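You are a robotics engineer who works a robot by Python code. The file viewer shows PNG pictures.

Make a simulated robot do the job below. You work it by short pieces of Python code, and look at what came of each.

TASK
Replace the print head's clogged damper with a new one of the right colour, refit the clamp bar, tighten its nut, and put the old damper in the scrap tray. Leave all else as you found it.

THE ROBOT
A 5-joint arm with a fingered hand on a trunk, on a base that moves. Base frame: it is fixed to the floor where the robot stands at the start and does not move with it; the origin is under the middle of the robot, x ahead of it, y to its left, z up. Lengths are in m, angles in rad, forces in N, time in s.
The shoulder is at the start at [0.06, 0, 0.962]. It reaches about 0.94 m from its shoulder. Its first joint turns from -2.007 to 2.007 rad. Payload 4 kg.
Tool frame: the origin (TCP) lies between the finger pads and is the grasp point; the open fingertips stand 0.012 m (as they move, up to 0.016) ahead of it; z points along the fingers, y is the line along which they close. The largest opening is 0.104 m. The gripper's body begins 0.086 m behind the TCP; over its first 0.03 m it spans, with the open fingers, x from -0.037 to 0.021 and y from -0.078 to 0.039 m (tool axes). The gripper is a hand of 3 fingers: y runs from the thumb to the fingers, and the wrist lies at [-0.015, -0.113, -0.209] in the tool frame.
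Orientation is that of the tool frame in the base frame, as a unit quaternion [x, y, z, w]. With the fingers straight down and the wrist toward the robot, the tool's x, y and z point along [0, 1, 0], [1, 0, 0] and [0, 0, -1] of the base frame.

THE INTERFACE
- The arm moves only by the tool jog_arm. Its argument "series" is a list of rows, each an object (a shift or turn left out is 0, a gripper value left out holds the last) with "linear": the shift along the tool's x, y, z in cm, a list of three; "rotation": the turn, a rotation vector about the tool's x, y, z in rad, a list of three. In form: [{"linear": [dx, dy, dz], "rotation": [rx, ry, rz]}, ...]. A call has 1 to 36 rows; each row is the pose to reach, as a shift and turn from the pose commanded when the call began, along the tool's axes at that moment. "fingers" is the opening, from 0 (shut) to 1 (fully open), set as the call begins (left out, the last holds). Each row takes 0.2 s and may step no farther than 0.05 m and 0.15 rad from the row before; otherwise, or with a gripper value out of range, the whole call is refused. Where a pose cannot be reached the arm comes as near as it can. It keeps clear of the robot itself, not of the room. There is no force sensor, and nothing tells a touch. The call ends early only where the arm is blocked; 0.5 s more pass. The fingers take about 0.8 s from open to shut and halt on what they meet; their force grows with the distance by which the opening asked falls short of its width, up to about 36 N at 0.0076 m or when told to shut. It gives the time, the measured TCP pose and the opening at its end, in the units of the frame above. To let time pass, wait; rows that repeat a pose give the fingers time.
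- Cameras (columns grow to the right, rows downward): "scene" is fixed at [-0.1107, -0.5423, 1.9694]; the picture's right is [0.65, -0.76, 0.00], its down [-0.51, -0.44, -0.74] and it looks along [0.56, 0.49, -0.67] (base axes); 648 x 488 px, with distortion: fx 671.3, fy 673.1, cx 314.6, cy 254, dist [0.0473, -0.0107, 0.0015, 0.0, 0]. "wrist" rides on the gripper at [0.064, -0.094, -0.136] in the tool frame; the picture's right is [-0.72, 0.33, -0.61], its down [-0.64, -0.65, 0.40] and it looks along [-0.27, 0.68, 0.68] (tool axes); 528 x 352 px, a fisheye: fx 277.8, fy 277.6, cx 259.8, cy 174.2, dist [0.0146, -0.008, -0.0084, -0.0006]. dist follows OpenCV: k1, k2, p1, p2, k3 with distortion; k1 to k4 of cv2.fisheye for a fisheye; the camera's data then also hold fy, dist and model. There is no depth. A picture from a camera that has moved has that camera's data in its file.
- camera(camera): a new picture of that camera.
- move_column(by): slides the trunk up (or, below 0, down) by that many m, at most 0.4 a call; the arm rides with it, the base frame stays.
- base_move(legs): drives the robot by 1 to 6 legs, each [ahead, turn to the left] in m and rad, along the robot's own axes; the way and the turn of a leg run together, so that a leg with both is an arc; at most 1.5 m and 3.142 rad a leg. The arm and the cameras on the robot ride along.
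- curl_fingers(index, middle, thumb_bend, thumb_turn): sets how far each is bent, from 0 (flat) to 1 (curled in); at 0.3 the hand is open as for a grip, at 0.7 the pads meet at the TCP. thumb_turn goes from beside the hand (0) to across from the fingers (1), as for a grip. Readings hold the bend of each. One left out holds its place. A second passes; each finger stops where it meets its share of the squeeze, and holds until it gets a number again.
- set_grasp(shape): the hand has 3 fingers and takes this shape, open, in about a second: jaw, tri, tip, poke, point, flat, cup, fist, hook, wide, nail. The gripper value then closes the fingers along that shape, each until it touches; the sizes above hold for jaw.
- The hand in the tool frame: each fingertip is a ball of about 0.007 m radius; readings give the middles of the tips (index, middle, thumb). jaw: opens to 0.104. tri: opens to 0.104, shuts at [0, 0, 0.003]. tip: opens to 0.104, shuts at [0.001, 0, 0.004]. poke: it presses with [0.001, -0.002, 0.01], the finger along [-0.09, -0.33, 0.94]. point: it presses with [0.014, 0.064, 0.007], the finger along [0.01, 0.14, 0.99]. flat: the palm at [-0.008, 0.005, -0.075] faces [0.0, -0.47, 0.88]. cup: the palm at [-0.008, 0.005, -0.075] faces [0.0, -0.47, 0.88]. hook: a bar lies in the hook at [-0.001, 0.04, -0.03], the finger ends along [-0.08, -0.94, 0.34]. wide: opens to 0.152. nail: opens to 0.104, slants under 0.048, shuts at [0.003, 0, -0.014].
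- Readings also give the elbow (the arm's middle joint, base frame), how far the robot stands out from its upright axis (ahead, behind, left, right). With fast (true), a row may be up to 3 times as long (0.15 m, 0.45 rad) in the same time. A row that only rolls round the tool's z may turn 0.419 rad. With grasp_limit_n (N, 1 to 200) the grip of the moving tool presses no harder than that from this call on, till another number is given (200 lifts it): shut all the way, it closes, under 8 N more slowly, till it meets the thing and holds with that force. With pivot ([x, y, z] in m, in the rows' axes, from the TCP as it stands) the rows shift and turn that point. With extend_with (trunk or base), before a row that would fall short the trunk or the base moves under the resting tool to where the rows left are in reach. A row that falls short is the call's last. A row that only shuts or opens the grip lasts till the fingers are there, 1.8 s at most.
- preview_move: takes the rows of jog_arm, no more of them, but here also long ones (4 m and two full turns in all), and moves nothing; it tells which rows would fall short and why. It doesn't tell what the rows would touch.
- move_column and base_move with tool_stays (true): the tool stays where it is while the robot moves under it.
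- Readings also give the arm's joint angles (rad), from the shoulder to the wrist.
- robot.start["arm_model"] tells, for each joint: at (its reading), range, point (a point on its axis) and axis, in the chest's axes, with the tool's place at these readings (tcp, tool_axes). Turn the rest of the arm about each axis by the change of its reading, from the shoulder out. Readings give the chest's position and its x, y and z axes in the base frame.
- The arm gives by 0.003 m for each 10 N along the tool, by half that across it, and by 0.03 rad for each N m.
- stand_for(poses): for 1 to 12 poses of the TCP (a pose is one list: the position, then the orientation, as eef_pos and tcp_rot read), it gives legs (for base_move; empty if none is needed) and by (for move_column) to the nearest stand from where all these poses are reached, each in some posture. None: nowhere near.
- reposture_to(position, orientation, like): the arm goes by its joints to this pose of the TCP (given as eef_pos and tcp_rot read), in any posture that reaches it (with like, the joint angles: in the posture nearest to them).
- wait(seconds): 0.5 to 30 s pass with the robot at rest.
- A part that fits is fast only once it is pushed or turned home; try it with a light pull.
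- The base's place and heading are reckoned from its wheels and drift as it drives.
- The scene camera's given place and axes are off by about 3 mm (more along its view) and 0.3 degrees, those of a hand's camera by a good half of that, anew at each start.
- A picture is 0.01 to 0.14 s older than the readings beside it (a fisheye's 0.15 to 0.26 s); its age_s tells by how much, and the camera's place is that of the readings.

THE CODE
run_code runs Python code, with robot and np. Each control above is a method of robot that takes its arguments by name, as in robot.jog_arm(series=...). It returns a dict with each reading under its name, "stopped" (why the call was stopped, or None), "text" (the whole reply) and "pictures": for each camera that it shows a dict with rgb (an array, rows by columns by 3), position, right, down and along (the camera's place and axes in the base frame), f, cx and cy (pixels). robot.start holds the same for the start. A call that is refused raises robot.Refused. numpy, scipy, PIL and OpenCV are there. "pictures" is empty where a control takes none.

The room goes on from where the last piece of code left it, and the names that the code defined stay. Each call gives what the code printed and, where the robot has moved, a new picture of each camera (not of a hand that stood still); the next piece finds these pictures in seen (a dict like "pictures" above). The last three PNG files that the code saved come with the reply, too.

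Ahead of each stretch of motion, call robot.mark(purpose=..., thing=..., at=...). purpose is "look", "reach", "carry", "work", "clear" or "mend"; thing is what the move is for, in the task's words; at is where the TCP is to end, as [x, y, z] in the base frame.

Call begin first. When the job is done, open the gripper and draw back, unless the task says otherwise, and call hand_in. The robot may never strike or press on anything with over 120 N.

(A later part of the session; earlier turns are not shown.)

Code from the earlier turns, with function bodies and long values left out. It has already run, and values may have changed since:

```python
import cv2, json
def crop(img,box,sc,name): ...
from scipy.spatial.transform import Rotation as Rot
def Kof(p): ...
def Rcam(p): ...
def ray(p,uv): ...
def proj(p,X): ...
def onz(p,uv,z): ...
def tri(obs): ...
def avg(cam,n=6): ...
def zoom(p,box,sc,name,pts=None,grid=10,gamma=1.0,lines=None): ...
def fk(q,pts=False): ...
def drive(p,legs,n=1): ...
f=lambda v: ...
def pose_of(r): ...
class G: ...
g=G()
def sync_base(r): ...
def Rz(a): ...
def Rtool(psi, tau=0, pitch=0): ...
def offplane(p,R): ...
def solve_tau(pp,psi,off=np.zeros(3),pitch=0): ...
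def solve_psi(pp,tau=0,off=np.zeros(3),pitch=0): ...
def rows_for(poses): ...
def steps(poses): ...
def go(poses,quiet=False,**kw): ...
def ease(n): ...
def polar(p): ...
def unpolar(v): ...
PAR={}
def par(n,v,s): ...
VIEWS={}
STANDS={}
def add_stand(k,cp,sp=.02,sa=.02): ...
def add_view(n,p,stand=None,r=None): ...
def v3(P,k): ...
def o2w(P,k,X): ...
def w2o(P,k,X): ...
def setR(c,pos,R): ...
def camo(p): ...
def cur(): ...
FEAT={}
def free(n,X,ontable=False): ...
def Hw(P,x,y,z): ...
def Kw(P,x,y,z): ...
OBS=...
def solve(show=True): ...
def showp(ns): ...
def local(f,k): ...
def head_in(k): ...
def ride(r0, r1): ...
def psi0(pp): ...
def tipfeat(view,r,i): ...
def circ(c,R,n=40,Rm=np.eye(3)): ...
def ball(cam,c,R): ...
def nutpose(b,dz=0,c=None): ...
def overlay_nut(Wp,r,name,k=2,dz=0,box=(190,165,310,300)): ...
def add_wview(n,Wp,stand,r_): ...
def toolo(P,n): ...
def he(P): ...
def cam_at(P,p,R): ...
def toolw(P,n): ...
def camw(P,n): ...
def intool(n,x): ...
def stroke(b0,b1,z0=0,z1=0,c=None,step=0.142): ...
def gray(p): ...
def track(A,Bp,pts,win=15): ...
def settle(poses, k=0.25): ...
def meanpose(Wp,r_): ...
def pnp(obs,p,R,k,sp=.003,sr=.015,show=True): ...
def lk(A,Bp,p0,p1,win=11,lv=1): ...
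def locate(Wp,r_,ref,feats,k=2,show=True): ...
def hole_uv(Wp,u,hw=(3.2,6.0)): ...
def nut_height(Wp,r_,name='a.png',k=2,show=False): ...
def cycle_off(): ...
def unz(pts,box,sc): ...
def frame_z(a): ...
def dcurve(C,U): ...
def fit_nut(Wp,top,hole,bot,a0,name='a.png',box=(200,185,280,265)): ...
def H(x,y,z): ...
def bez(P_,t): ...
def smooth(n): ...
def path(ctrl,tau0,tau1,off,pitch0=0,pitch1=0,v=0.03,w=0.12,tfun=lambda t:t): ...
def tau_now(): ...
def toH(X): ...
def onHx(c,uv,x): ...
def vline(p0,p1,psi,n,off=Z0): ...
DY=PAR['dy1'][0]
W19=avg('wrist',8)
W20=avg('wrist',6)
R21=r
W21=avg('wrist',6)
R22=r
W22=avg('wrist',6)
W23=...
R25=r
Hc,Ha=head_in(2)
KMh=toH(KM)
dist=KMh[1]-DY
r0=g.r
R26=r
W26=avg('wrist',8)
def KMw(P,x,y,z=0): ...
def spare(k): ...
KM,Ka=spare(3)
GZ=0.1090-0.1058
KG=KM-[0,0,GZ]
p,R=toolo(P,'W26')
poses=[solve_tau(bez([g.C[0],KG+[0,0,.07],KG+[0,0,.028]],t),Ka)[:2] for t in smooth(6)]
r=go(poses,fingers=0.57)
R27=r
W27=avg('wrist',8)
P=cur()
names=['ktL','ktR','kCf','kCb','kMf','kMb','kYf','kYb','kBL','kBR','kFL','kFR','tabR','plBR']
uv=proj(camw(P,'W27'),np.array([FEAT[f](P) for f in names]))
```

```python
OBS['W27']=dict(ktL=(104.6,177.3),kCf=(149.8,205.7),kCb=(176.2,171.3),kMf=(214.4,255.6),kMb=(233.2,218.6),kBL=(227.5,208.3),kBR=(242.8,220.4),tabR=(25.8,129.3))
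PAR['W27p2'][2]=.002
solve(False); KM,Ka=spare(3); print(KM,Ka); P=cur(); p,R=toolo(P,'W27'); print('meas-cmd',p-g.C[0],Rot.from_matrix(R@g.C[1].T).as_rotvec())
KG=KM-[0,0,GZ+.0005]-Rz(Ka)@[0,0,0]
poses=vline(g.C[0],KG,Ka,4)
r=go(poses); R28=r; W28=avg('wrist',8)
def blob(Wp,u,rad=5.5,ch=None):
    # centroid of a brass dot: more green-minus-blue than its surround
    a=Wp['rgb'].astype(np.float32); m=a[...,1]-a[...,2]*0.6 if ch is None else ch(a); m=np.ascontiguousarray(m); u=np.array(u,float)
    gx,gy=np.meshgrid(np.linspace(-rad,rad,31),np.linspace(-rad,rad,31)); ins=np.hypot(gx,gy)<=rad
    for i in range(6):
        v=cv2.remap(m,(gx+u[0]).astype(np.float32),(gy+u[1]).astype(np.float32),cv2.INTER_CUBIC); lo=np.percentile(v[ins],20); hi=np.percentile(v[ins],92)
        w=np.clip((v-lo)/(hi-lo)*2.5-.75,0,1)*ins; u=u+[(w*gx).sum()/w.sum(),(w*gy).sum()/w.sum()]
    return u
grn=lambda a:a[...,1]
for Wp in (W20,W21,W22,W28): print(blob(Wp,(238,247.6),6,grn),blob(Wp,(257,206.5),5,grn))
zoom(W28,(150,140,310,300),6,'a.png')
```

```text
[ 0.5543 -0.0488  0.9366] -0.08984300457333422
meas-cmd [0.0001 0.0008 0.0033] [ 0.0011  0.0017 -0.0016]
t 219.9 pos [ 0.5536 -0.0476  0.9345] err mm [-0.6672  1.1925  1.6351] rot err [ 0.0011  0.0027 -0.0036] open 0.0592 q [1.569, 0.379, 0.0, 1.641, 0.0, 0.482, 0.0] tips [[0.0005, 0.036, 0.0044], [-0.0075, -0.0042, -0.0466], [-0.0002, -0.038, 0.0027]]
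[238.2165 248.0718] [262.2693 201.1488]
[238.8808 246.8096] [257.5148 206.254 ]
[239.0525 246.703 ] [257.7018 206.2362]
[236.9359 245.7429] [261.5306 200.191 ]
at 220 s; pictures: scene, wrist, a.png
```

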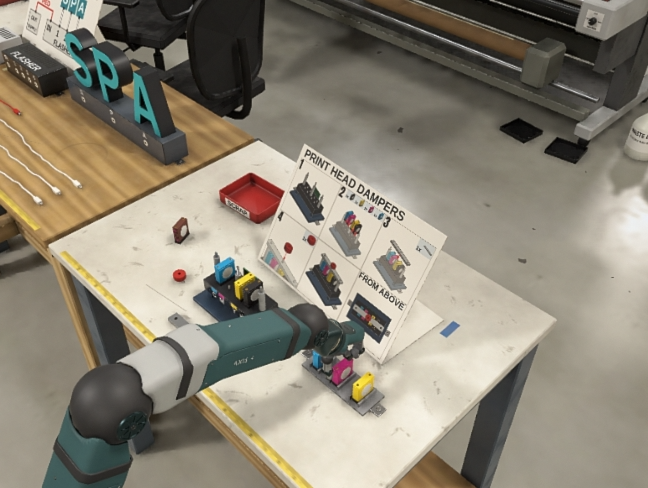

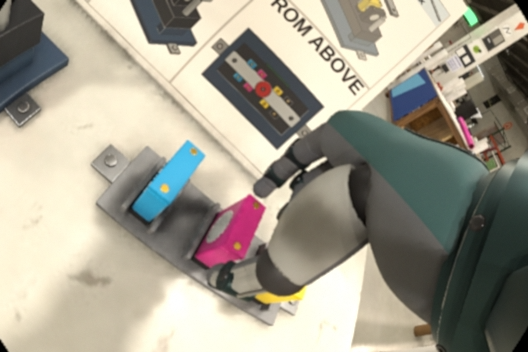

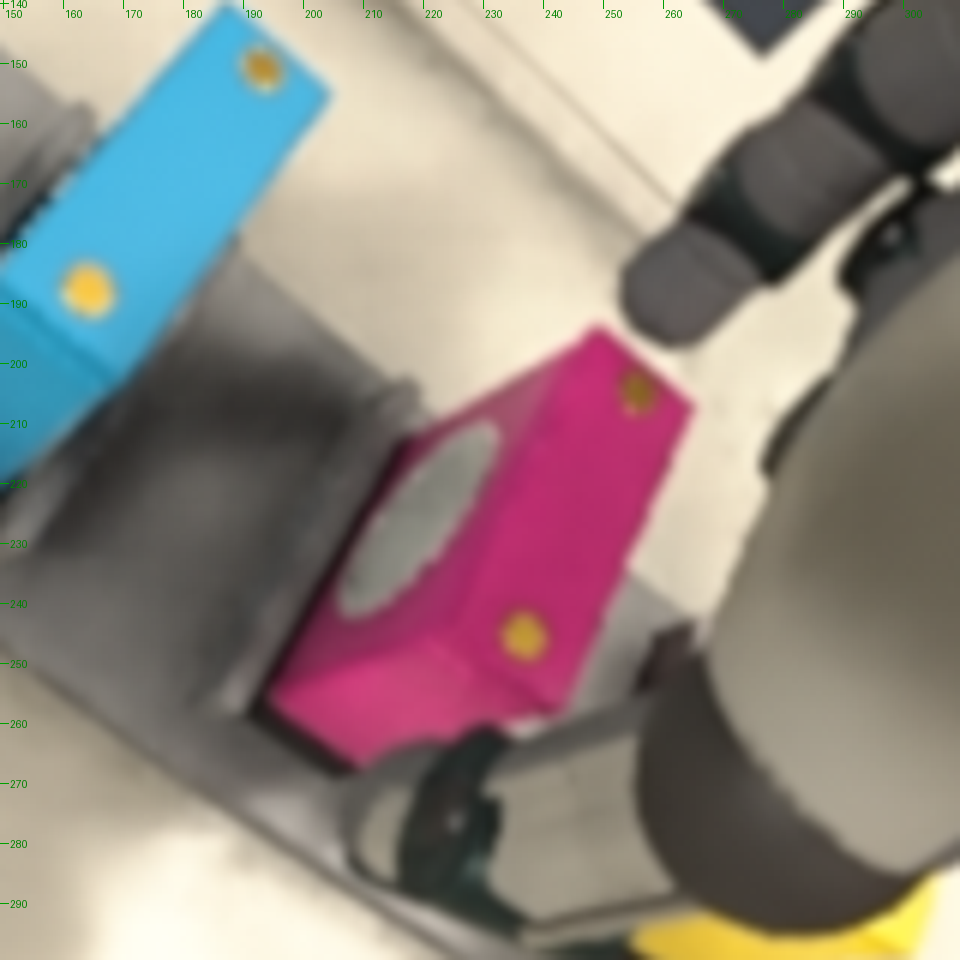

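```python
r=go([g.C],fingers=0,grasp_limit_n=18); R29=r; W29=avg('wrist',6)
zoom(W29,(180,180,280,280),9,'a.png',gamma=.8)
print(r['fingertips'],r['opening'])
if 0.033<r['opening']<0.045:
    robot.mark(purpose='carry',thing='new magenta damper',at=[0.566,0.255,0.988])
    top=KG+Rz(Ka)@[-.019,0,0.1415]
    ctrl=[KG,KG+[0,0,.06],KG+[0,0,.10],top]
    poses=[solve_tau(bez(ctrl,t),Ka)[:2] for t in (.02,.07,.17,.32,.5,.68,.84,.95,.99,1)]; print(steps(poses))
    r=go(poses); R30=r; W30=avg('wrist',8)
    zoom(W30,(180,180,280,280),9,'b.png',gamma=.8); zoom(W22,(180,180,280,280),9,'c.png',gamma=.8)
```

```text
t 221.2 pos [ 0.5536 -0.0476  0.9346] err mm [-0.6672  1.1925  1.7351] rot err [ 0.0011  0.0027 -0.0036] open 0.0387 q [1.569, 0.377, 0.0, 1.641, 0.0, 0.482, 0.0] tips [[0.0001, 0.0252, 0.0041], [-0.008, -0.0041, -0.0499], [-0.0001, -0.0278, 0.003]]
[[0.0001, 0.0252, 0.0041], [-0.008, -0.0041, -0.0499], [-0.0001, -0.0278, 0.003]] 0.0387
(np.float64(0.02558706802567681), 8.100085089053576e-06)
t 223.5 pos [ 0.5361 -0.0482  1.0762] err mm [ 0.7561 -1.1122  1.8351] rot err [-0.0003  0.0014 -0.0036] open 0.0374 q [1.571, 0.255, 0.0, 1.407, 0.0, 0.836, -0.002] tips [[0.0011, 0.0252, 0.0042], [-0.0073, -0.003, -0.0572], [-0.0001, -0.0278, 0.003]]
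at 224 s; pictures: scene, wrist, a.png, b.png, c.png
```

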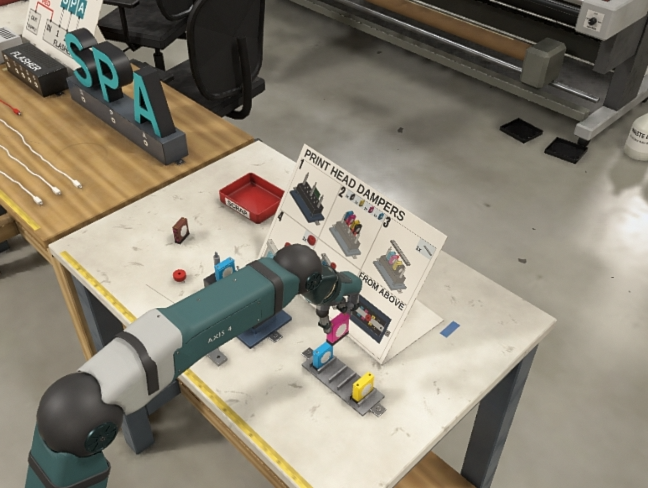

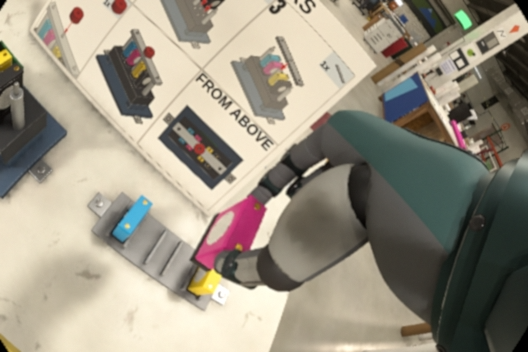

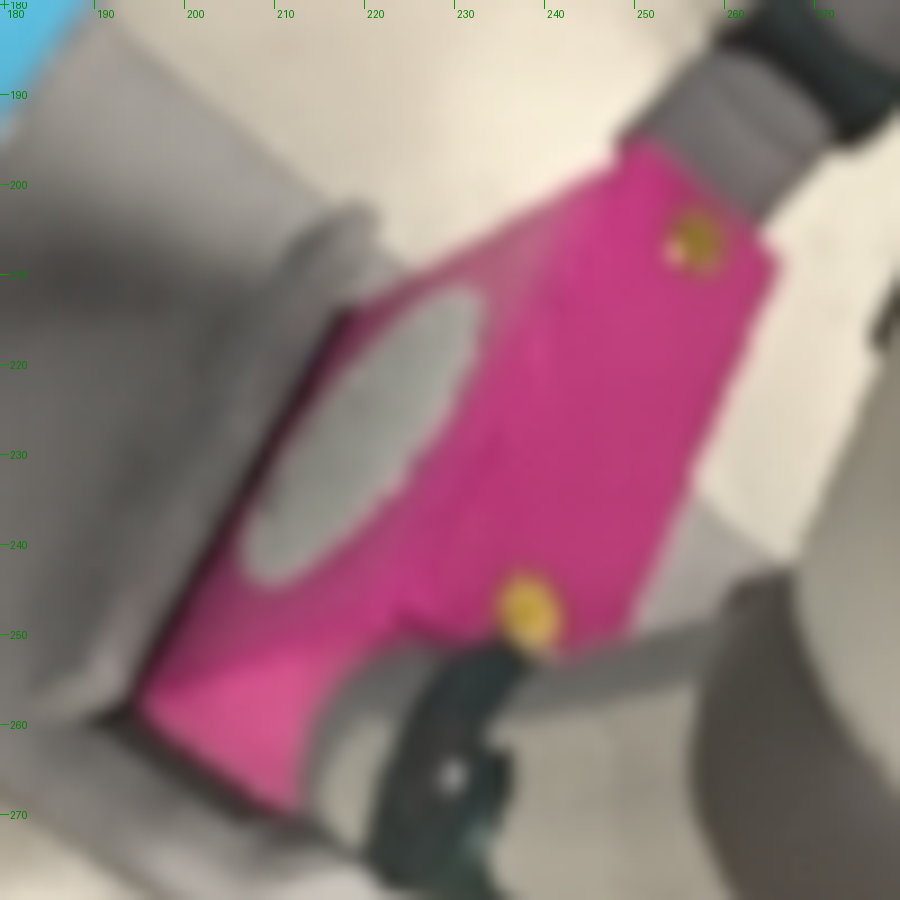

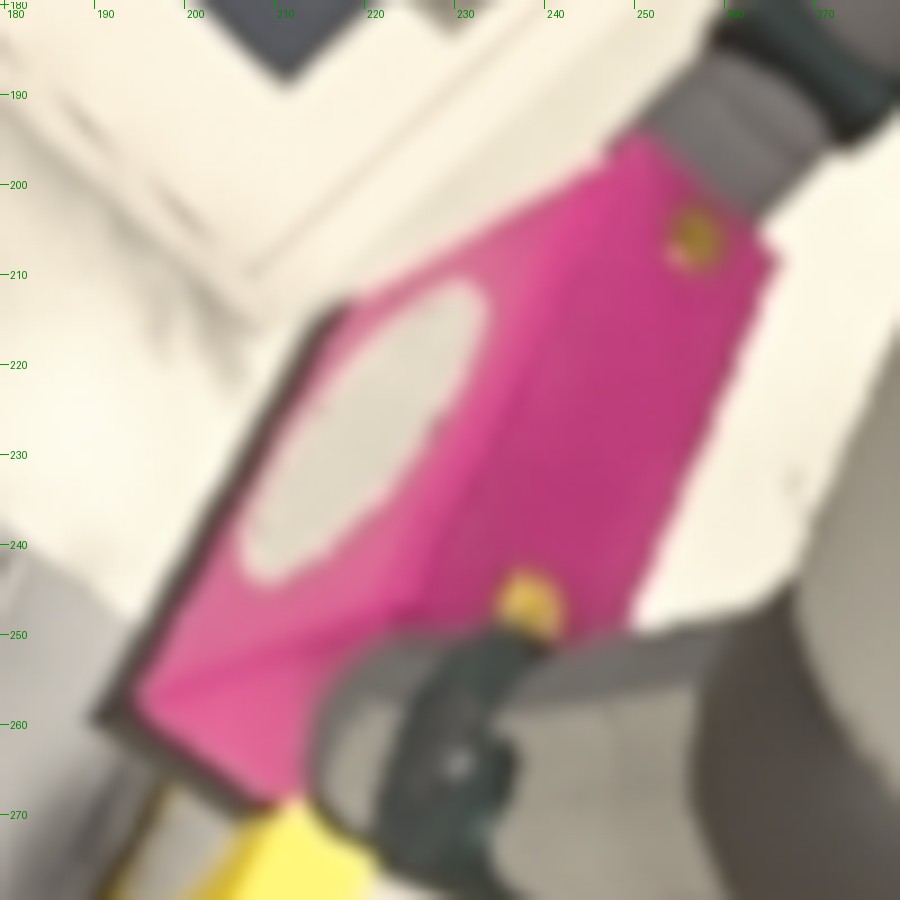

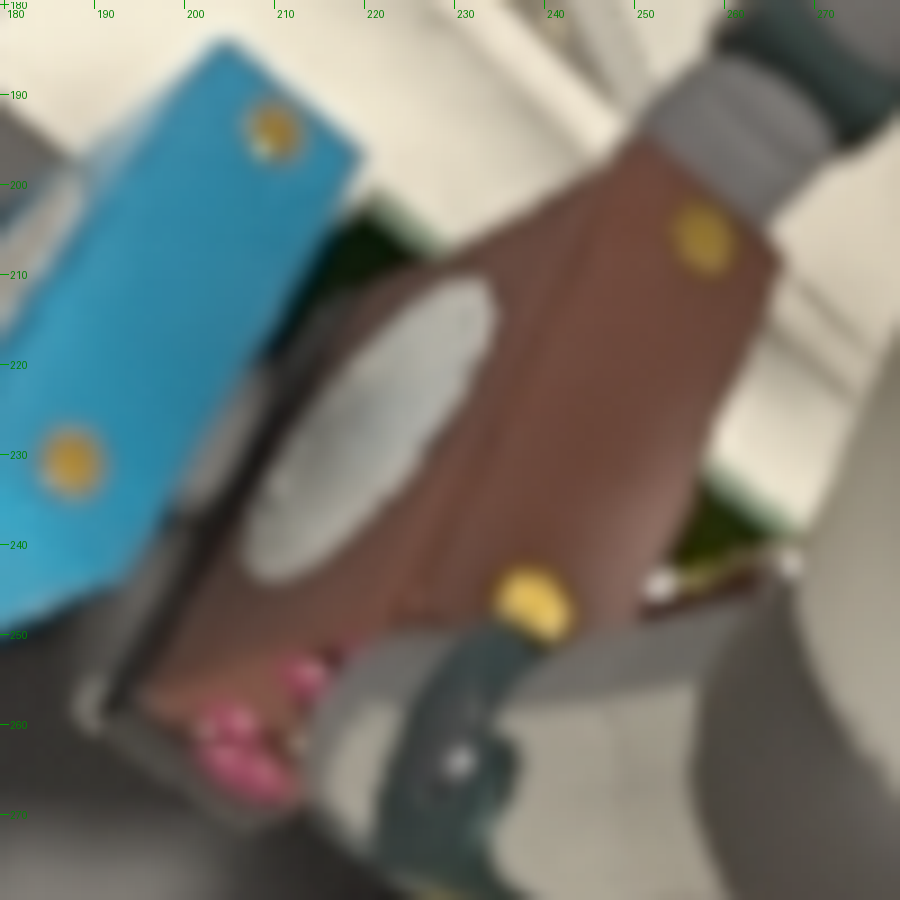

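```python
P=cur()
def shH(k,r_):
    cp=np.array(r_['chest position']);ca=np.array(r_['chest axes'])[0]; s=o2w(P,k,cp+.06*ca); return Rz(-P['Ha'])@(s-Hw(P,0,0,0)),np.arctan2(ca[1],ca[0])+P['st%da'%k]-P['Ha']-np.pi/2
for k,r_ in ((2,R22),(2,R25),(3,R26),(3,R28),(3,R30)): print(k,shH(k,r_))
```

```text
2 (array([-0.5901,  0.0078,  0.0812]), np.float64(-0.0005167697292780549))
2 (array([-0.59  ,  0.0078,  0.0812]), np.float64(-0.0006162537321861006))
3 (array([-0.5907, -0.3059,  0.0804]), np.float64(-0.0010871063388326885))
3 (array([-0.5907, -0.3055,  0.0804]), np.float64(-0.0011866584420396897))
3 (array([-0.5907, -0.3055,  0.0804]), np.float64(-0.0011866584420396897))
at 224 s; pictures: none, as the robot has not moved
```

```python
def ride(r0,r1):
    c0=np.array(r0['chest position']);c1=np.array(r1['chest position']); c1[2]=c0[2]; h0=g.head; sync_base(r1); d=Rz(g.head-h0)
    g.C=(c1+d@(g.C[0]-c0),d@g.C[1])
def new_stand(k,prev,r_):
    P=cur(); add_stand(k,r_['chest position']); PAR['st%da'%k][0]=PAR['st%da'%prev][0]
    PAR['st%dx'%k][0],PAR['st%dy'%k][0]=(o2w(P,prev,STANDS[k])-STANDS[k])[:2]
r0=g.r; r=robot.base_move(legs=[[0.310,0]]); print(r['text']); ride(r0,r); g.r=r; print(g.C[0]-pose_of(r)[0])
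R31=r; W31=avg('wrist',8); new_stand(4,3,r); add_wview('W31',W31,4,R31)
HF=['plFL','plBL','plFR','bkFL','bkBL','bkFR','tabL','dCf','dCb','dYf','dKf','cBL','cBR','pinL','sgBL','sgred','spF','spB','pcbL']
def pred(v,fs=HF):
    P=cur(); uv=proj(camw(P,v),np.array([FEAT[f](P) for f in fs])); print({f:np.round(u,1).tolist() for f,u in zip(fs,uv)}); return uv
zoom(W31,(50,140,290,352),4.5,'a.png',pts=pred('W31'),gamma=.7)
```

```text
time_s: 225.8
eef_pos: [0.5617, 0.2556, 1.0755]
tcp_rot: [0.736, 0.676, 0.0, 0.0]
opening: 0.0374
shape: tip
bend: [0.56, 1.0, 0.55, 1.0]
fingertips: [[0.0011, 0.0252, 0.0042], [-0.0073, -0.003, -0.0572], [-0.0001, -0.0278, 0.003]]
joint angles: [1.571, 0.257, 0.0, 1.407, 0.0, 0.836, -0.002]
elbow: [0.0942, 0.2775, 1.2805]
trunk travel left (down, up): [-0.475, 0.515]
robot x, y, heading: [-0.0332, 0.2311, 1.488]
stands out: [0.286, 0.286, 0.326, 0.641]
chest position: [-0.0333, 0.2299, 0.9617]
chest axes: [[0.0851, 0.9964, -0.0003], [-0.9964, 0.0851, 0.0001], [0.0001, 0.0003, 1.0]]
[ 0.0002  0.0005 -0.0011]
{'plFL': [69.0, 259.0], 'plBL': [128.8, 184.4], 'plFR': [209.9, 351.4], 'bkFL': [97.4, 241.8], 'bkBL': [136.8, 191.8], 'bkFR': [230.2, 331.4], 'tabL': [91.5, 212.4], 'dCf': [152.1, 241.8], 'dCb': [172.4, 212.1], 'dYf': [214.7, 286.5], 'dKf': [236.5, 300.5], 'cBL': [168.2, 203.2], 'cBR': [181.4, 214.0], 'pinL': [142.3, 201.5], 'sgBL': [159.1, 151.0], 'sgred': [232.5, 153.4], 'spF': [163.8, 261.2], 'spB': [174.6, 243.8], 'pcbL': [184.8, 216.0]}
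at 226 s; pictures: scene, wrist, a.png
```

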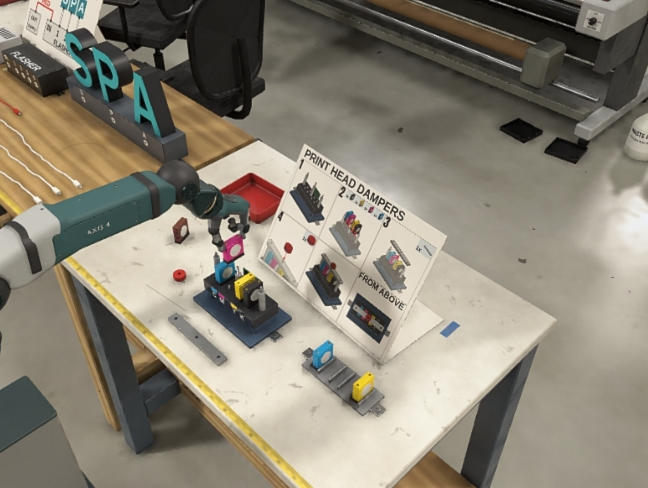

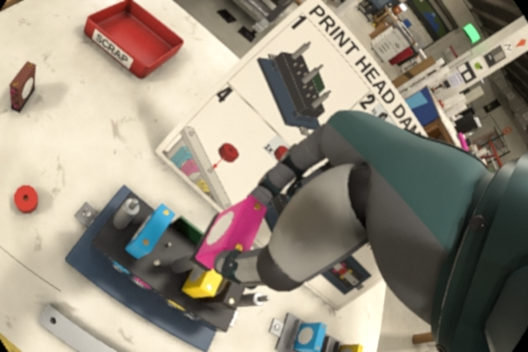

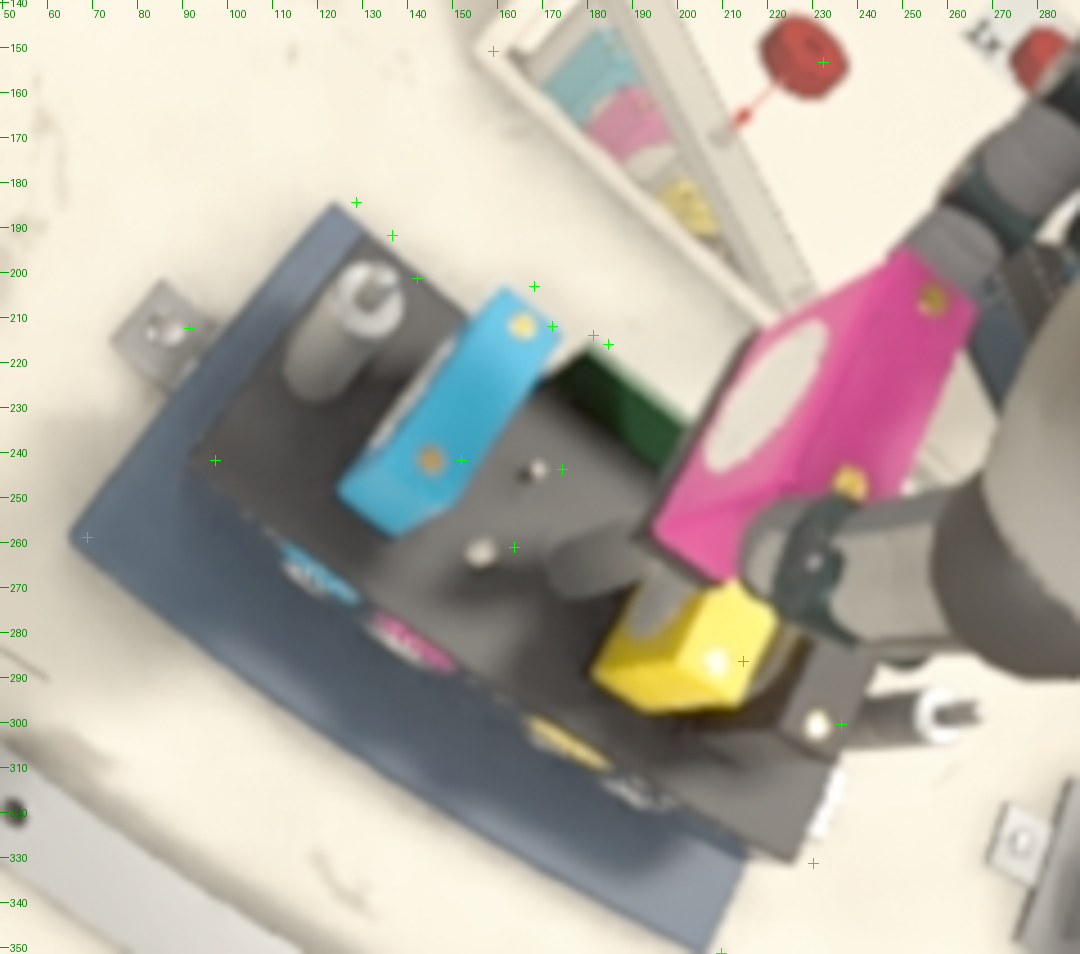

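```python
OBS['W31']=dict(plFL=(64.5,258.8),plBL=(123.7,184.3),tabL=(86.3,212.6),dCf=(145.3,241.7),dCb=(165.8,212),dYf=(208.5,286.7),dKf=(231,300.5),cBL=(161.5,203),cBR=(174.7,213.7),sgBL=(154.5,150.8),sgred=(228,152.3),bkFR=(225.8,331.8),ktL=(276.5,326.5),spF=(157.2,262))
add_wview('W21',W21,2,R21); add_wview('W22',W22,2,R22)
OBS['W21']=dict(dCf=(204.8,221.4),dCb=(228.7,180.8),cBL=(222,169.2),cBR=(239.3,184),plBL=(151.8,157.3),dMb=(257.5,206.2),mBR=(266.5,208.3))
OBS['W22']=dict(dCf=(187.4,231),dCb=(210,194),cBL=(204.3,183.3),cBR=(220.2,196.8))
for v in ('W21','W22'):
    P=cur(); fs=['plFL','tabL','dKf','bkFR','sgred','sgBL']; u0=proj(camw(P,'W19'),np.array([FEAT[f](P) for f in fs])); u1=proj(camw(P,v),np.array([FEAT[f](P) for f in fs]))
    u=lk(W19,VIEWS[v]['p'],u0,u1,13,1); print(v,np.round(u-u1,1).tolist()); OBS[v].update({f:tuple(x) for f,x,y in zip(fs,u,u1) if np.linalg.norm(x-y)<2.5})
solve(); Hc,Ha=head_in(4); print(Hc,Ha,shH(4,R31))
P=cur()
def toolH(v): p,R=toolw(P,v); return Rz(-P['Ha'])@(p-Hw(P,0,0,0)),Rot.from_matrix(Rtool(P['Ha']).T@R).as_rotvec()
for v in ('W21','W22','W31'): print(v,*toolH(v))
print('cmd',toH(g.C[0]),Rot.from_matrix(Rtool(Ha).T@g.C[1]).as_rotvec(),'tilt',np.degrees(solve_tau(H(0,DY,.11),Ha)[2]))
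```

```text
W21 [[-1.1, -0.2], [-0.3, -0.5], [-0.7, -0.9], [-0.7, -0.1], [-0.7, -0.0], [0.1, 0.0]]
W22 [[-0.2, 0.4], [0.7, -0.0], [1.7, -0.0], [1.4, 0.5], [0.9, 0.2], [1.0, 0.4]]
S rms 0.30 {'bkBR': [0.3, -1.2], 'stud': [0.2, -1.4]}
W0 rms 0.35 {}
W2 rms 0.37 {'plFR': [-0.1, 1.2], 'sgred': [0.9, 0.7]}
W3 rms 0.36 {'ti3': [0.6, -1.1]}
W4 rms 0.29 {}
W5 rms 0.26 {}
W6 rms 0.33 {'tabL': [-1.0, -0.1]}
W7 rms 0.42 {'tabL': [-1.2, 0.5], 'barFLb': [1.0, -0.3]}
W13 rms 0.35 {'dKf': [-0.1, -1.3]}
W15 rms 0.37 {}
W16 rms 0.28 {}
W19 rms 0.31 {'mFL': [0.2, -1.1]}
W25 rms 0.18 {}
W26 rms 0.26 {}
W27 rms 0.15 {}
W31 rms 0.26 {}
W21 rms 0.32 {'mBR': [1.1, -0.1]}
W22 rms 0.24 {}
[0.5596 0.2461 0.882 ] -0.08571633438014922 (array([-0.5924, -0.0068,  0.0798]), np.float64(0.008455312167451323))
W21 [0.0012 0.0204 0.1062] [ 0.0054 -0.0038  0.0009]
W22 [-0.0001  0.0208  0.1326] [ 0.0053 -0.0034  0.0009]
W31 [0.0018 0.0094 0.1942] [ 0.0009 -0.0011 -0.0013]
cmd [0.0015 0.0101 0.1924] [-0.     -0.001  -0.0054] tilt 0.8768919307518837
at 226 s; pictures: none, as the robot has not moved
```

```python
p21,w21=toolH('W21'); R21h=Rtool(0)@Rot.from_rotvec(w21).as_matrix(); bT=R21h.T@(np.array([0,DY,P['bkz']])-p21); print('old damper bottom in tool',bT)
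zoom(W23,(180,195,240,280),11,'b.png',gamma=.8); zoom(W30,(180,195,240,280),11,'c.png',gamma=.8)
bT=bT+[0.0002,0,0]
ZT=Hc[2]; SEAT=H(0,DY,P['bkz']); tI=np.radians(0.35)
def dpose(dz,d=(0,0,0)): return solve_psi(SEAT+[0,0,dz]+Rz(Ha)@np.array(d,float),tI,bT)[:2]
b0=g.C[0]+g.C[1]@bT
ctrl=[b0,SEAT+[0,0,.075],SEAT+[0,0,.06],SEAT+[0,0,.0145]]
poses=[solve_psi(bez(ctrl,t),tI*min(1,2*t),bT)[:2] for t in (.12,.32,.52,.7,.85,.95,.99,1)]; print(steps(poses),np.array([toH(p+R@bT) for p,R in poses]))
robot.mark(purpose='carry',thing='new magenta damper: into its slot',at=dpose(0)[0].tolist())
r=go(poses); R32=r; W32=avg('wrist',8); add_wview('W32',W32,4,R32)
zoom(W32,(140,150,300,310),6,'a.png',pts=pred('W32'),gamma=.7)
```

```text
old damper bottom in tool [ 0.0008 -0.001   0.0483]
(np.float64(0.014931229025517379), 0.0035158618923502856) [[0.0004 0.0142 0.1398]
 [0.0002 0.0179 0.1313]
 [0.0001 0.0199 0.1198]
 [0.     0.0208 0.1058]
 [0.     0.021  0.0909]
 [0.     0.021  0.079 ]
 [0.     0.021  0.0737]
 [0.     0.021  0.0724]]
t 227.5 pos [0.5611 0.2638 1.0039] err mm [-1.1318 -1.9511  1.2351] rot err [ 0.001   0.0016 -0.003 ] open 0.0374 q [1.555, 0.272, 0.0, 1.588, 0.0, 0.639, 0.01] tips [[0.0011, 0.0252, 0.0042], [-0.0073, -0.003, -0.0572], [-0.0001, -0.0278, 0.003]]
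{'plFL': [72.9, 252.7], 'plBL': [147.1, 162.7], 'plFR': [246.1, 361.4], 'bkFL': [111.3, 228.4], 'bkBL': [161.4, 166.7], 'bkFR': [276.2, 337.1], 'tabL': [101.8, 195.1], 'dCf': [190.3, 224.2], 'dCb': [214.2, 186.5], 'dYf': [269.3, 281.9], 'dKf': [294.3, 298.5], 'cBL': [208.6, 175.2], 'cBR': [225.2, 189.3], 'pinL': [178.8, 168.6], 'sgBL': [181.5, 127.1], 'sgred': [268.4, 128.7], 'spF': [197.7, 253.0], 'spB': [210.3, 230.6], 'pcbL': [225.5, 194.2]}
at 228 s; pictures: scene, wrist, b.png, c.png, a.png
```

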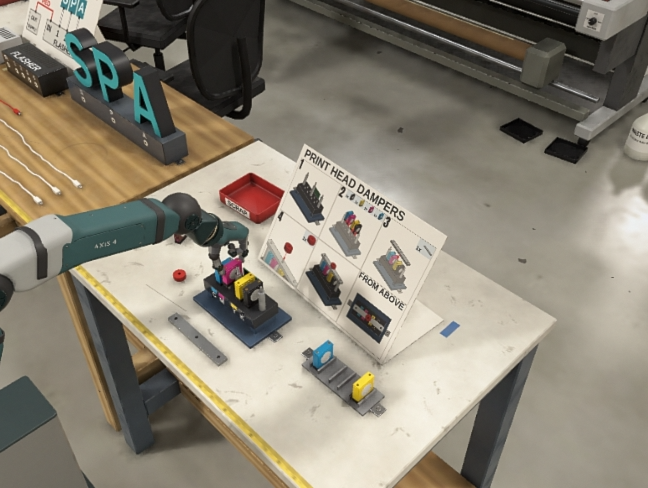

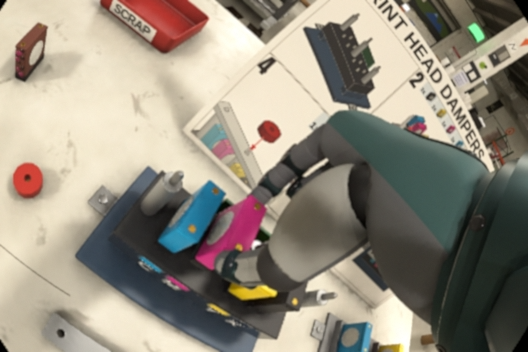

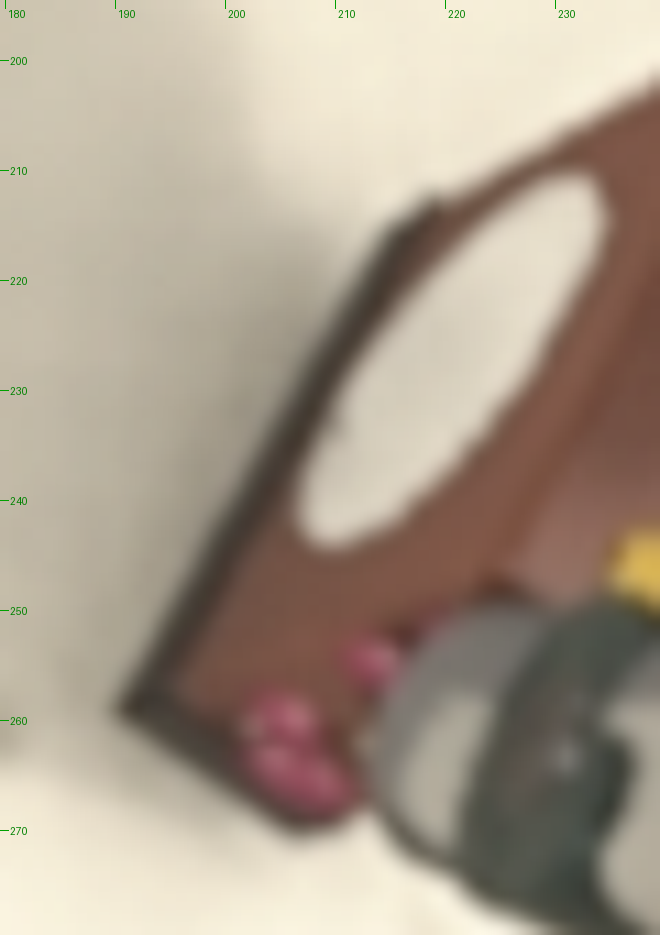

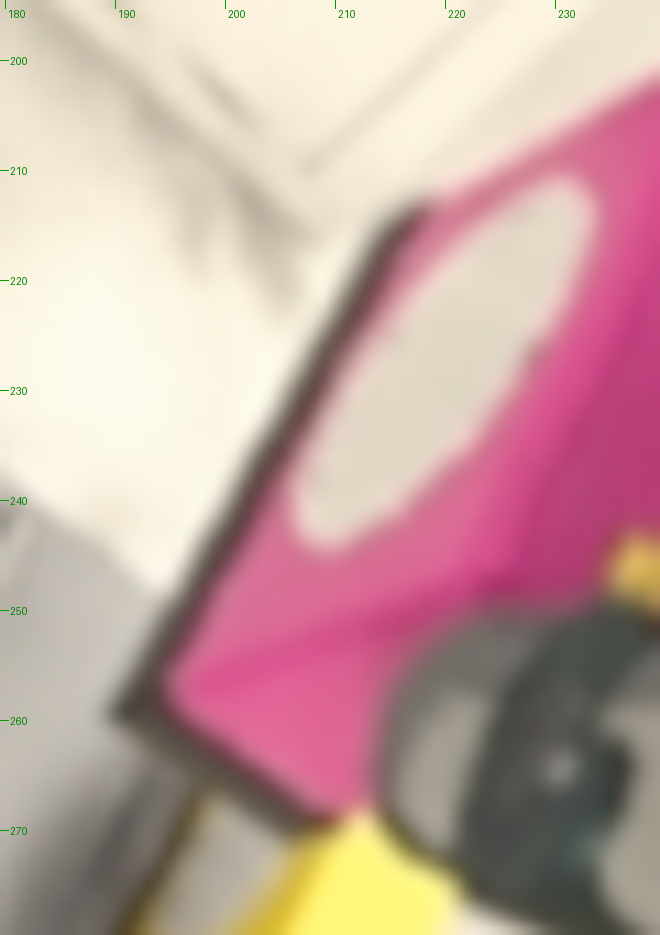

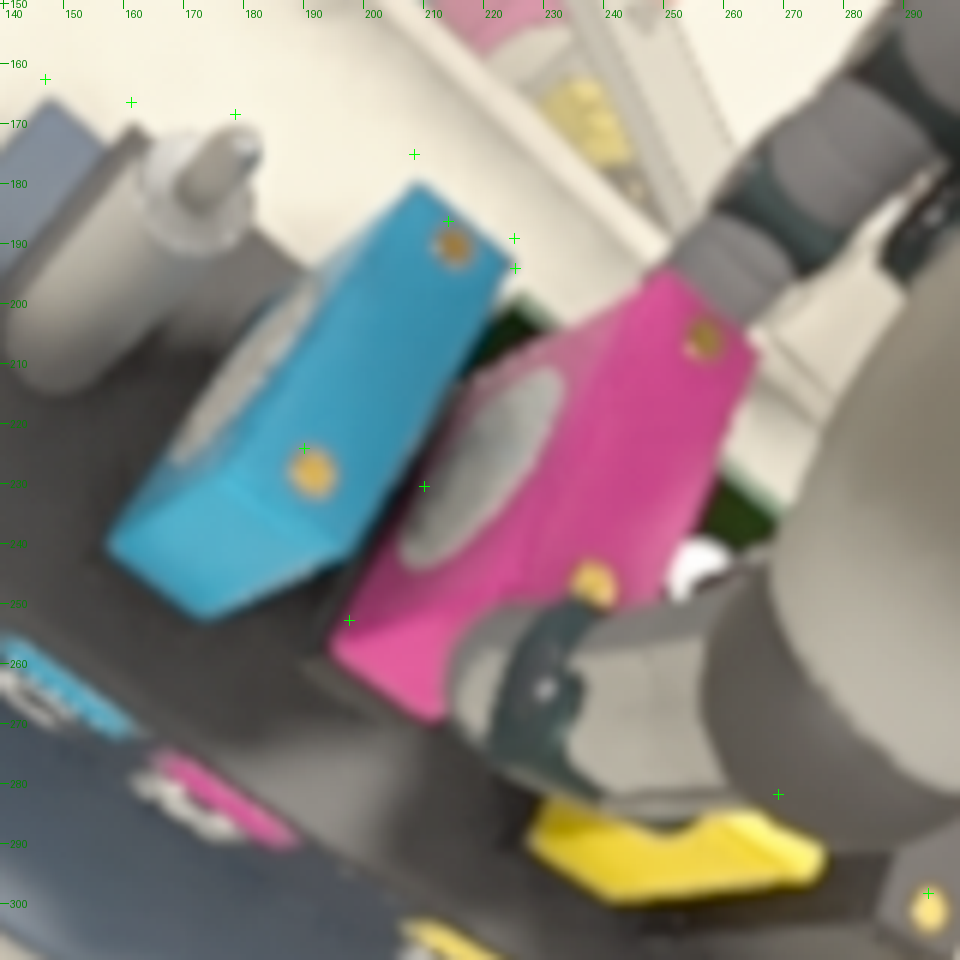

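```python
OBS['W32']=dict(dCf=(191.6,228.2),dCb=(215.1,190.3),dKf=(294.4,300.9),cBL=(209.3,179.2),cBR=(225.8,193.3),plBL=(147.8,165.5),bkBL=(161.7,169.7))
P=cur(); fs=['plFL','tabL','bkFR','sgred','sgBL','dCf','dCb','dKf','plBL']
u0=proj(camw(P,'W22'),np.array([FEAT[f](P) for f in fs])); u1=proj(camw(P,'W32'),np.array([FEAT[f](P) for f in fs]))+[.7,3]
u=lk(W22,W32,u0,u1,13,1); print({f:np.round(x,1).tolist() for f,x in zip(fs,u)}); OBS['W32'].update({f:tuple(x) for f,x in zip(fs[:5],u)})
for i in range(3): PAR['W32p%d'%i][2]=.0015; PAR['W32r%d'%i][2]=.002
solve(); P=cur(); Hc4,Ha4=head_in(4); print(Hc4,Ha4)
def footH(v):
    p,w=toolH(v); return p+Rtool(0)@Rot.from_rotvec(w).as_matrix()@bT,w
p21,w21=toolH('W21'); bT=(Rtool(0)@Rot.from_rotvec(w21).as_matrix()).T@(np.array([0,P['dy1'],P['bkz']])-p21)+[.0003,0,0]; print(bT)
for v in ('W21','W22','W32'): print(v,*footH(v))
print('cmd',toH(g.C[0]+g.C[1]@bT),Rot.from_matrix(Rtool(Ha).T@g.C[1]).as_rotvec(),P['dy1'])
```

```text
{'plFL': [74.5, 256.0], 'tabL': [102.5999984741211, 198.39999389648438], 'bkFR': [276.20001220703125, 338.8999938964844], 'sgred': [268.20001220703125, 131.10000610351562], 'sgBL': [181.5, 129.10000610351562], 'dCf': [192.1999969482422, 227.60000610351562], 'dCb': [213.6999969482422, 189.8000030517578], 'dKf': [294.1000061035156, 301.29998779296875], 'plBL': [147.8000030517578, 166.0]}
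S rms 0.30 {'bkBR': [0.3, -1.1], 'stud': [0.2, -1.4]}
W0 rms 0.35 {}
W2 rms 0.37 {'plFR': [-0.1, 1.1], 'sgred': [0.9, 0.7]}
W3 rms 0.36 {'ti3': [0.6, -1.1]}
W4 rms 0.29 {}
W5 rms 0.26 {}
W6 rms 0.33 {'tabL': [-1.0, -0.1]}
W7 rms 0.42 {'tabL': [-1.2, 0.5], 'barFLb': [1.0, -0.3]}
W13 rms 0.34 {'dKf': [-0.2, -1.3]}
W15 rms 0.37 {}
W16 rms 0.28 {}
W19 rms 0.31 {'mFL': [0.2, -1.1]}
W25 rms 0.17 {}
W26 rms 0.26 {}
W27 rms 0.14 {}
W31 rms 0.27 {}
W21 rms 0.32 {'mBR': [1.1, -0.1]}
W22 rms 0.25 {}
W32 rms 0.18 {}
[0.5593 0.2457 0.882 ] -0.0847874492839552
[ 0.0011 -0.001   0.0484]
W21 [0.     0.0213 0.0578] [ 0.0054 -0.0038  0.0009]
W22 [-0.0013  0.0217  0.0842] [ 0.0053 -0.0033  0.0008]
W32 [-0.      0.0214  0.0748] [ 0.0026  0.0055 -0.0062]
cmd [-0.      0.0211  0.0723] [ 0.      0.0061 -0.0109] 0.02102847839277958
at 228 s; pictures: none, as the robot has not moved
```

```python
robot.mark(purpose='work',thing='new magenta damper: press it home',at=dpose(-.002)[0].tolist())
d=(0,-.0002,0)
poses=[dpose(z,d) for z in (.012,.009,.006,.003,.0005,-.0015,-.0025,-.0028)]
r=go(poses); R33=r; W33=avg('wrist',8)
SF=['plFL','tabL','bkFR','sgred','sgBL','dCf','dCb','dKf','plBL','cBL','cBR']
def whereH(Wp,r_,ref='W21',fs=SF,k=4):
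    p,R=locate(Wp,r_,ref,fs,k); Hc_,Ha_=head_in(k); return Rz(-Ha_)@(p-Hc_),Rz(-Ha_)@R
p,R=whereH(W33,R33); print('foot',p+R@bT,Rot.from_matrix(Rtool(0).T@R).as_rotvec())
zoom(W33,(150,140,310,300),6,'a.png',gamma=.8); zoom(W21,(150,140,310,300),6,'b.png',gamma=.8)
```

```text
t 229.4 pos [0.5618 0.2637 0.9916] err mm [-0.4204 -1.7499  6.1776] rot err [ 0.0023 -0.0027 -0.0054] open 0.0379 q [1.557, 0.279, 0.0, 1.616, 0.0, 0.6, 0.01] tips [[0.0011, 0.0252, 0.0042], [-0.0073, -0.003, -0.0572], [0.0011, -0.0279, 0.0034]]
pnp corr mm [0.6589 0.6746 1.2092] rad [-0.0042  0.0016 -0.0009] median px 0.37 {'dCf': [1.8, -1.0], 'dCb': [-0.8, -1.0]}
foot [0.0005 0.0201 0.0624] [-0.002   0.0034 -0.0039]
at 229 s; pictures: scene, wrist, a.png, b.png
```

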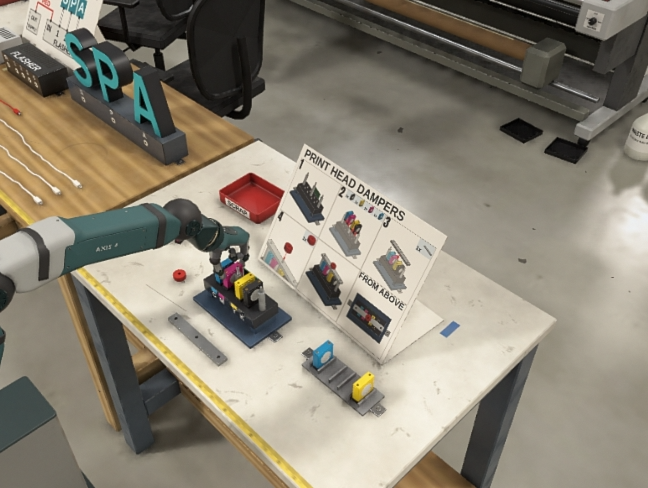

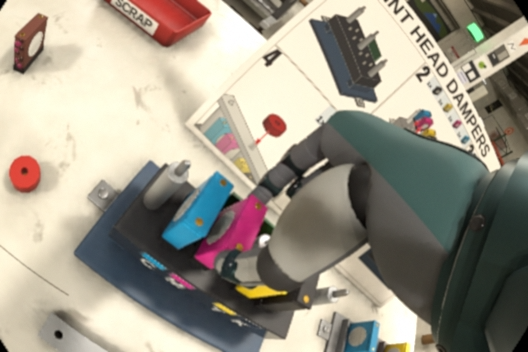

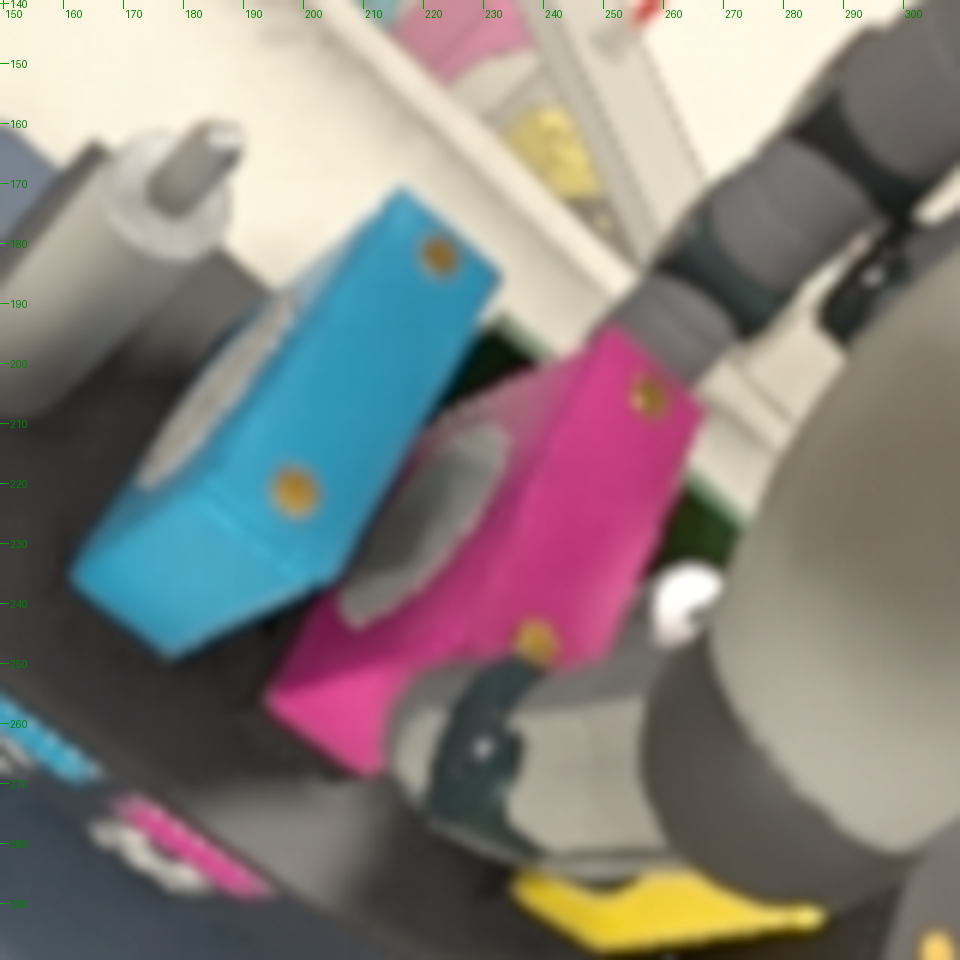

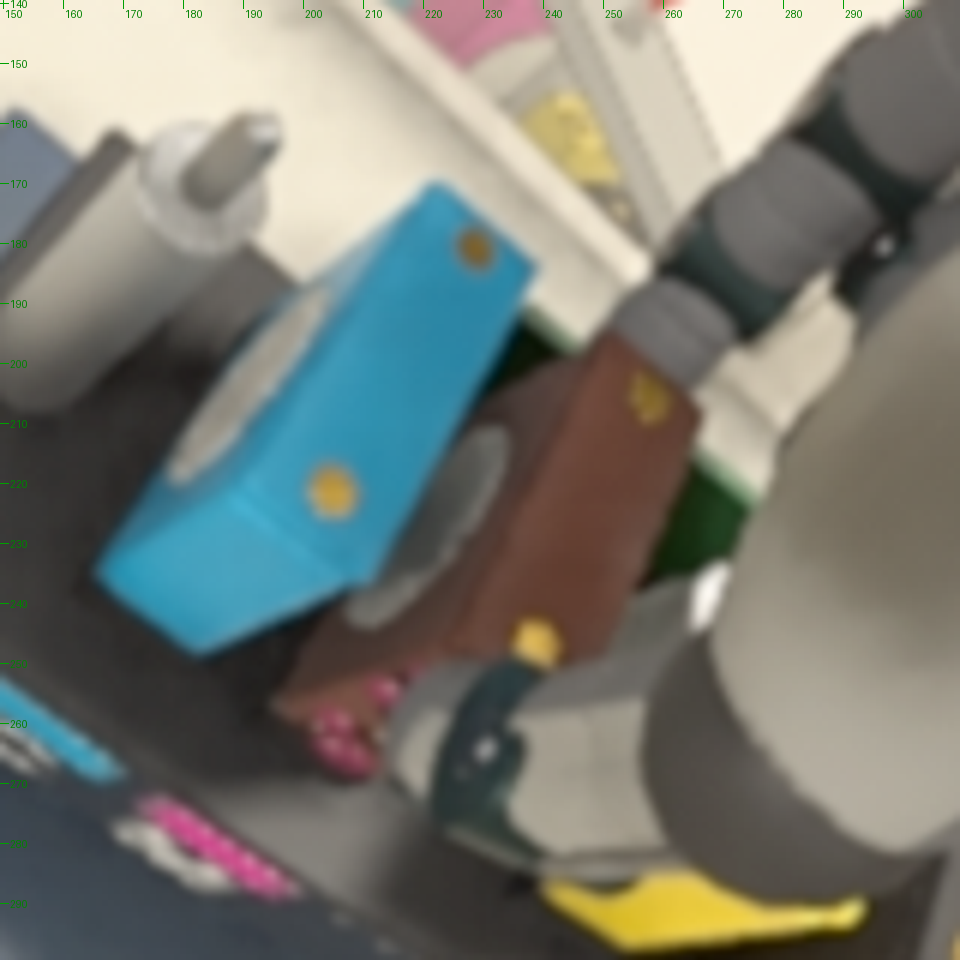

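```python
d=(0,0.0002,0)
poses=[dpose(z,d) for z in (-.004,-.0055,-.007,-.0078,-.008)]
r=go(poses,fingers=0,grasp_limit_n=24); R34=r; W34=avg('wrist',8)
p,R=whereH(W34,R34); print('foot',p+R@bT,Rot.from_matrix(Rtool(0).T@R).as_rotvec())
zoom(W34,(150,140,310,300),6,'a.png',gamma=.8)
```

```text
t 230.4 pos [0.5623 0.2657 0.9873] err mm [ 0.0444 -0.1491  7.0776] rot err [-0.0019 -0.0011 -0.0017] open 0.0356 q [1.553, 0.284, 0.0, 1.62, 0.0, 0.592, 0.01] tips [[-0.0016, 0.0234, 0.004], [-0.0088, -0.0023, -0.0591], [-0.0002, -0.0279, 0.0032]]
pnp corr mm [0.3546 0.5595 0.366 ] rad [ 0.0003 -0.0008 -0.0003] median px 0.19 {}
foot [0.0006 0.022  0.0576] [-0.0019  0.0057 -0.0088]
at 230 s; pictures: scene, wrist, a.png
```

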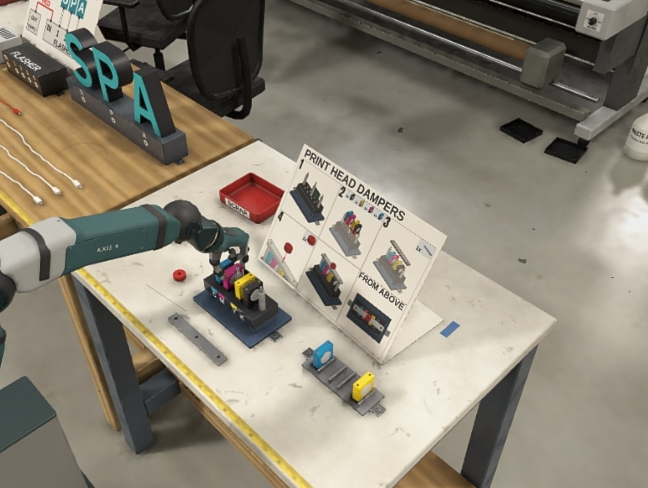

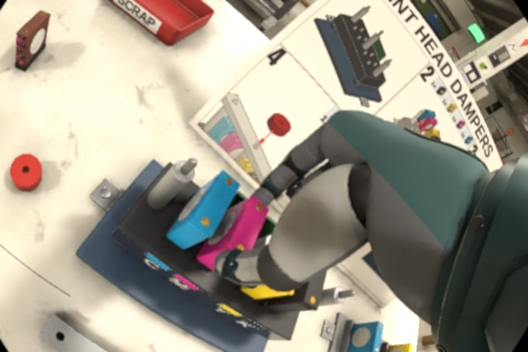

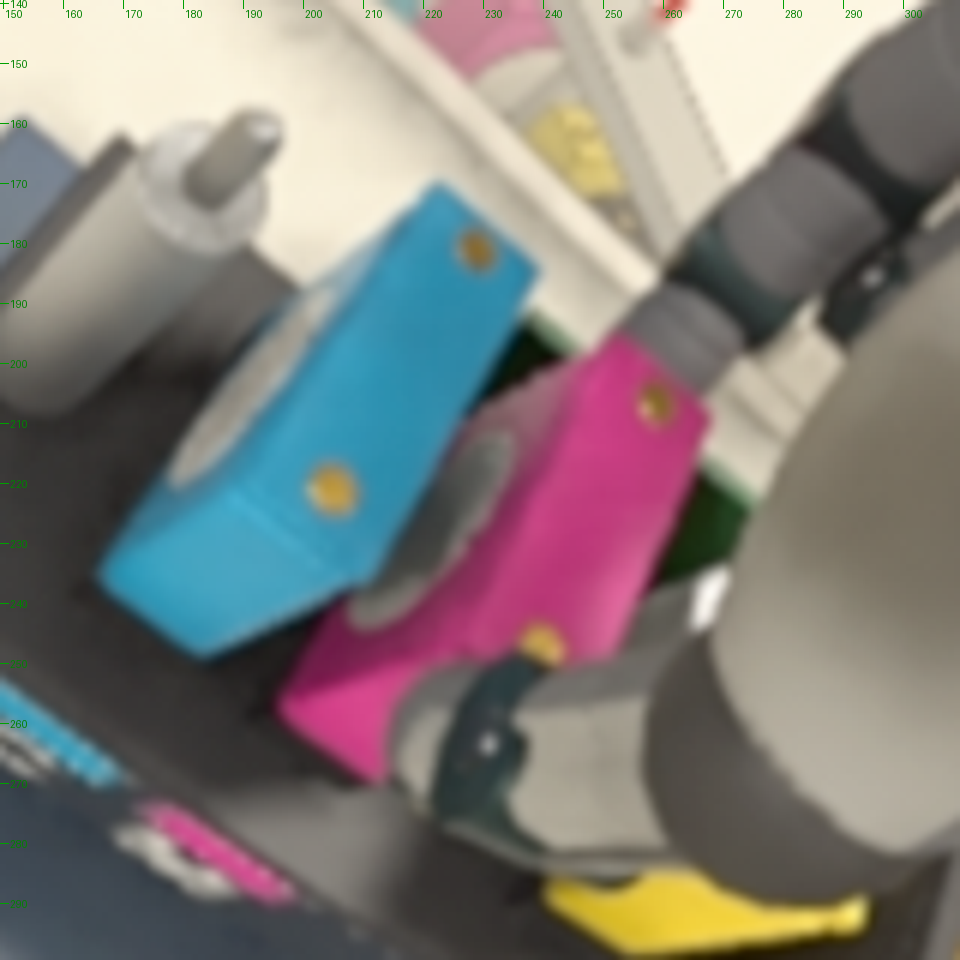

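```python
d=(-.0003,-.0002,0)
poses=[dpose(z,d) for z in (-.0098,-.0108,-.0108,-.007,-.003,0,.0013,.0016)]
r=go(poses); R35=r; W35=avg('wrist',8)
p,R=whereH(W35,R35); print('foot',p+R@bT,Rot.from_matrix(Rtool(0).T@R).as_rotvec())
zoom(W35,(150,140,310,300),6,'a.png',gamma=.8)
```

```text
t 232.2 pos [0.5619 0.2653 0.9891] err mm [-0.0215 -0.1756 -0.7224] rot err [-0.0017  0.0045 -0.0025] open 0.0348 q [1.553, 0.281, 0.0, 1.618, 0.0, 0.6, 0.01] tips [[-0.0007, 0.0245, 0.0036], [-0.0088, -0.0023, -0.0591], [-0.0002, -0.0279, 0.0032]]
pnp corr mm [ 0.6501  0.1486 -0.0007] rad [ 0.0014 -0.0008  0.0011] median px 0.14 {'dCf': [3.2, 1.1]}
foot [0.0003 0.022  0.0582] [ 0.0042  0.0056 -0.0094]
at 232 s; pictures: scene, wrist, a.png
```

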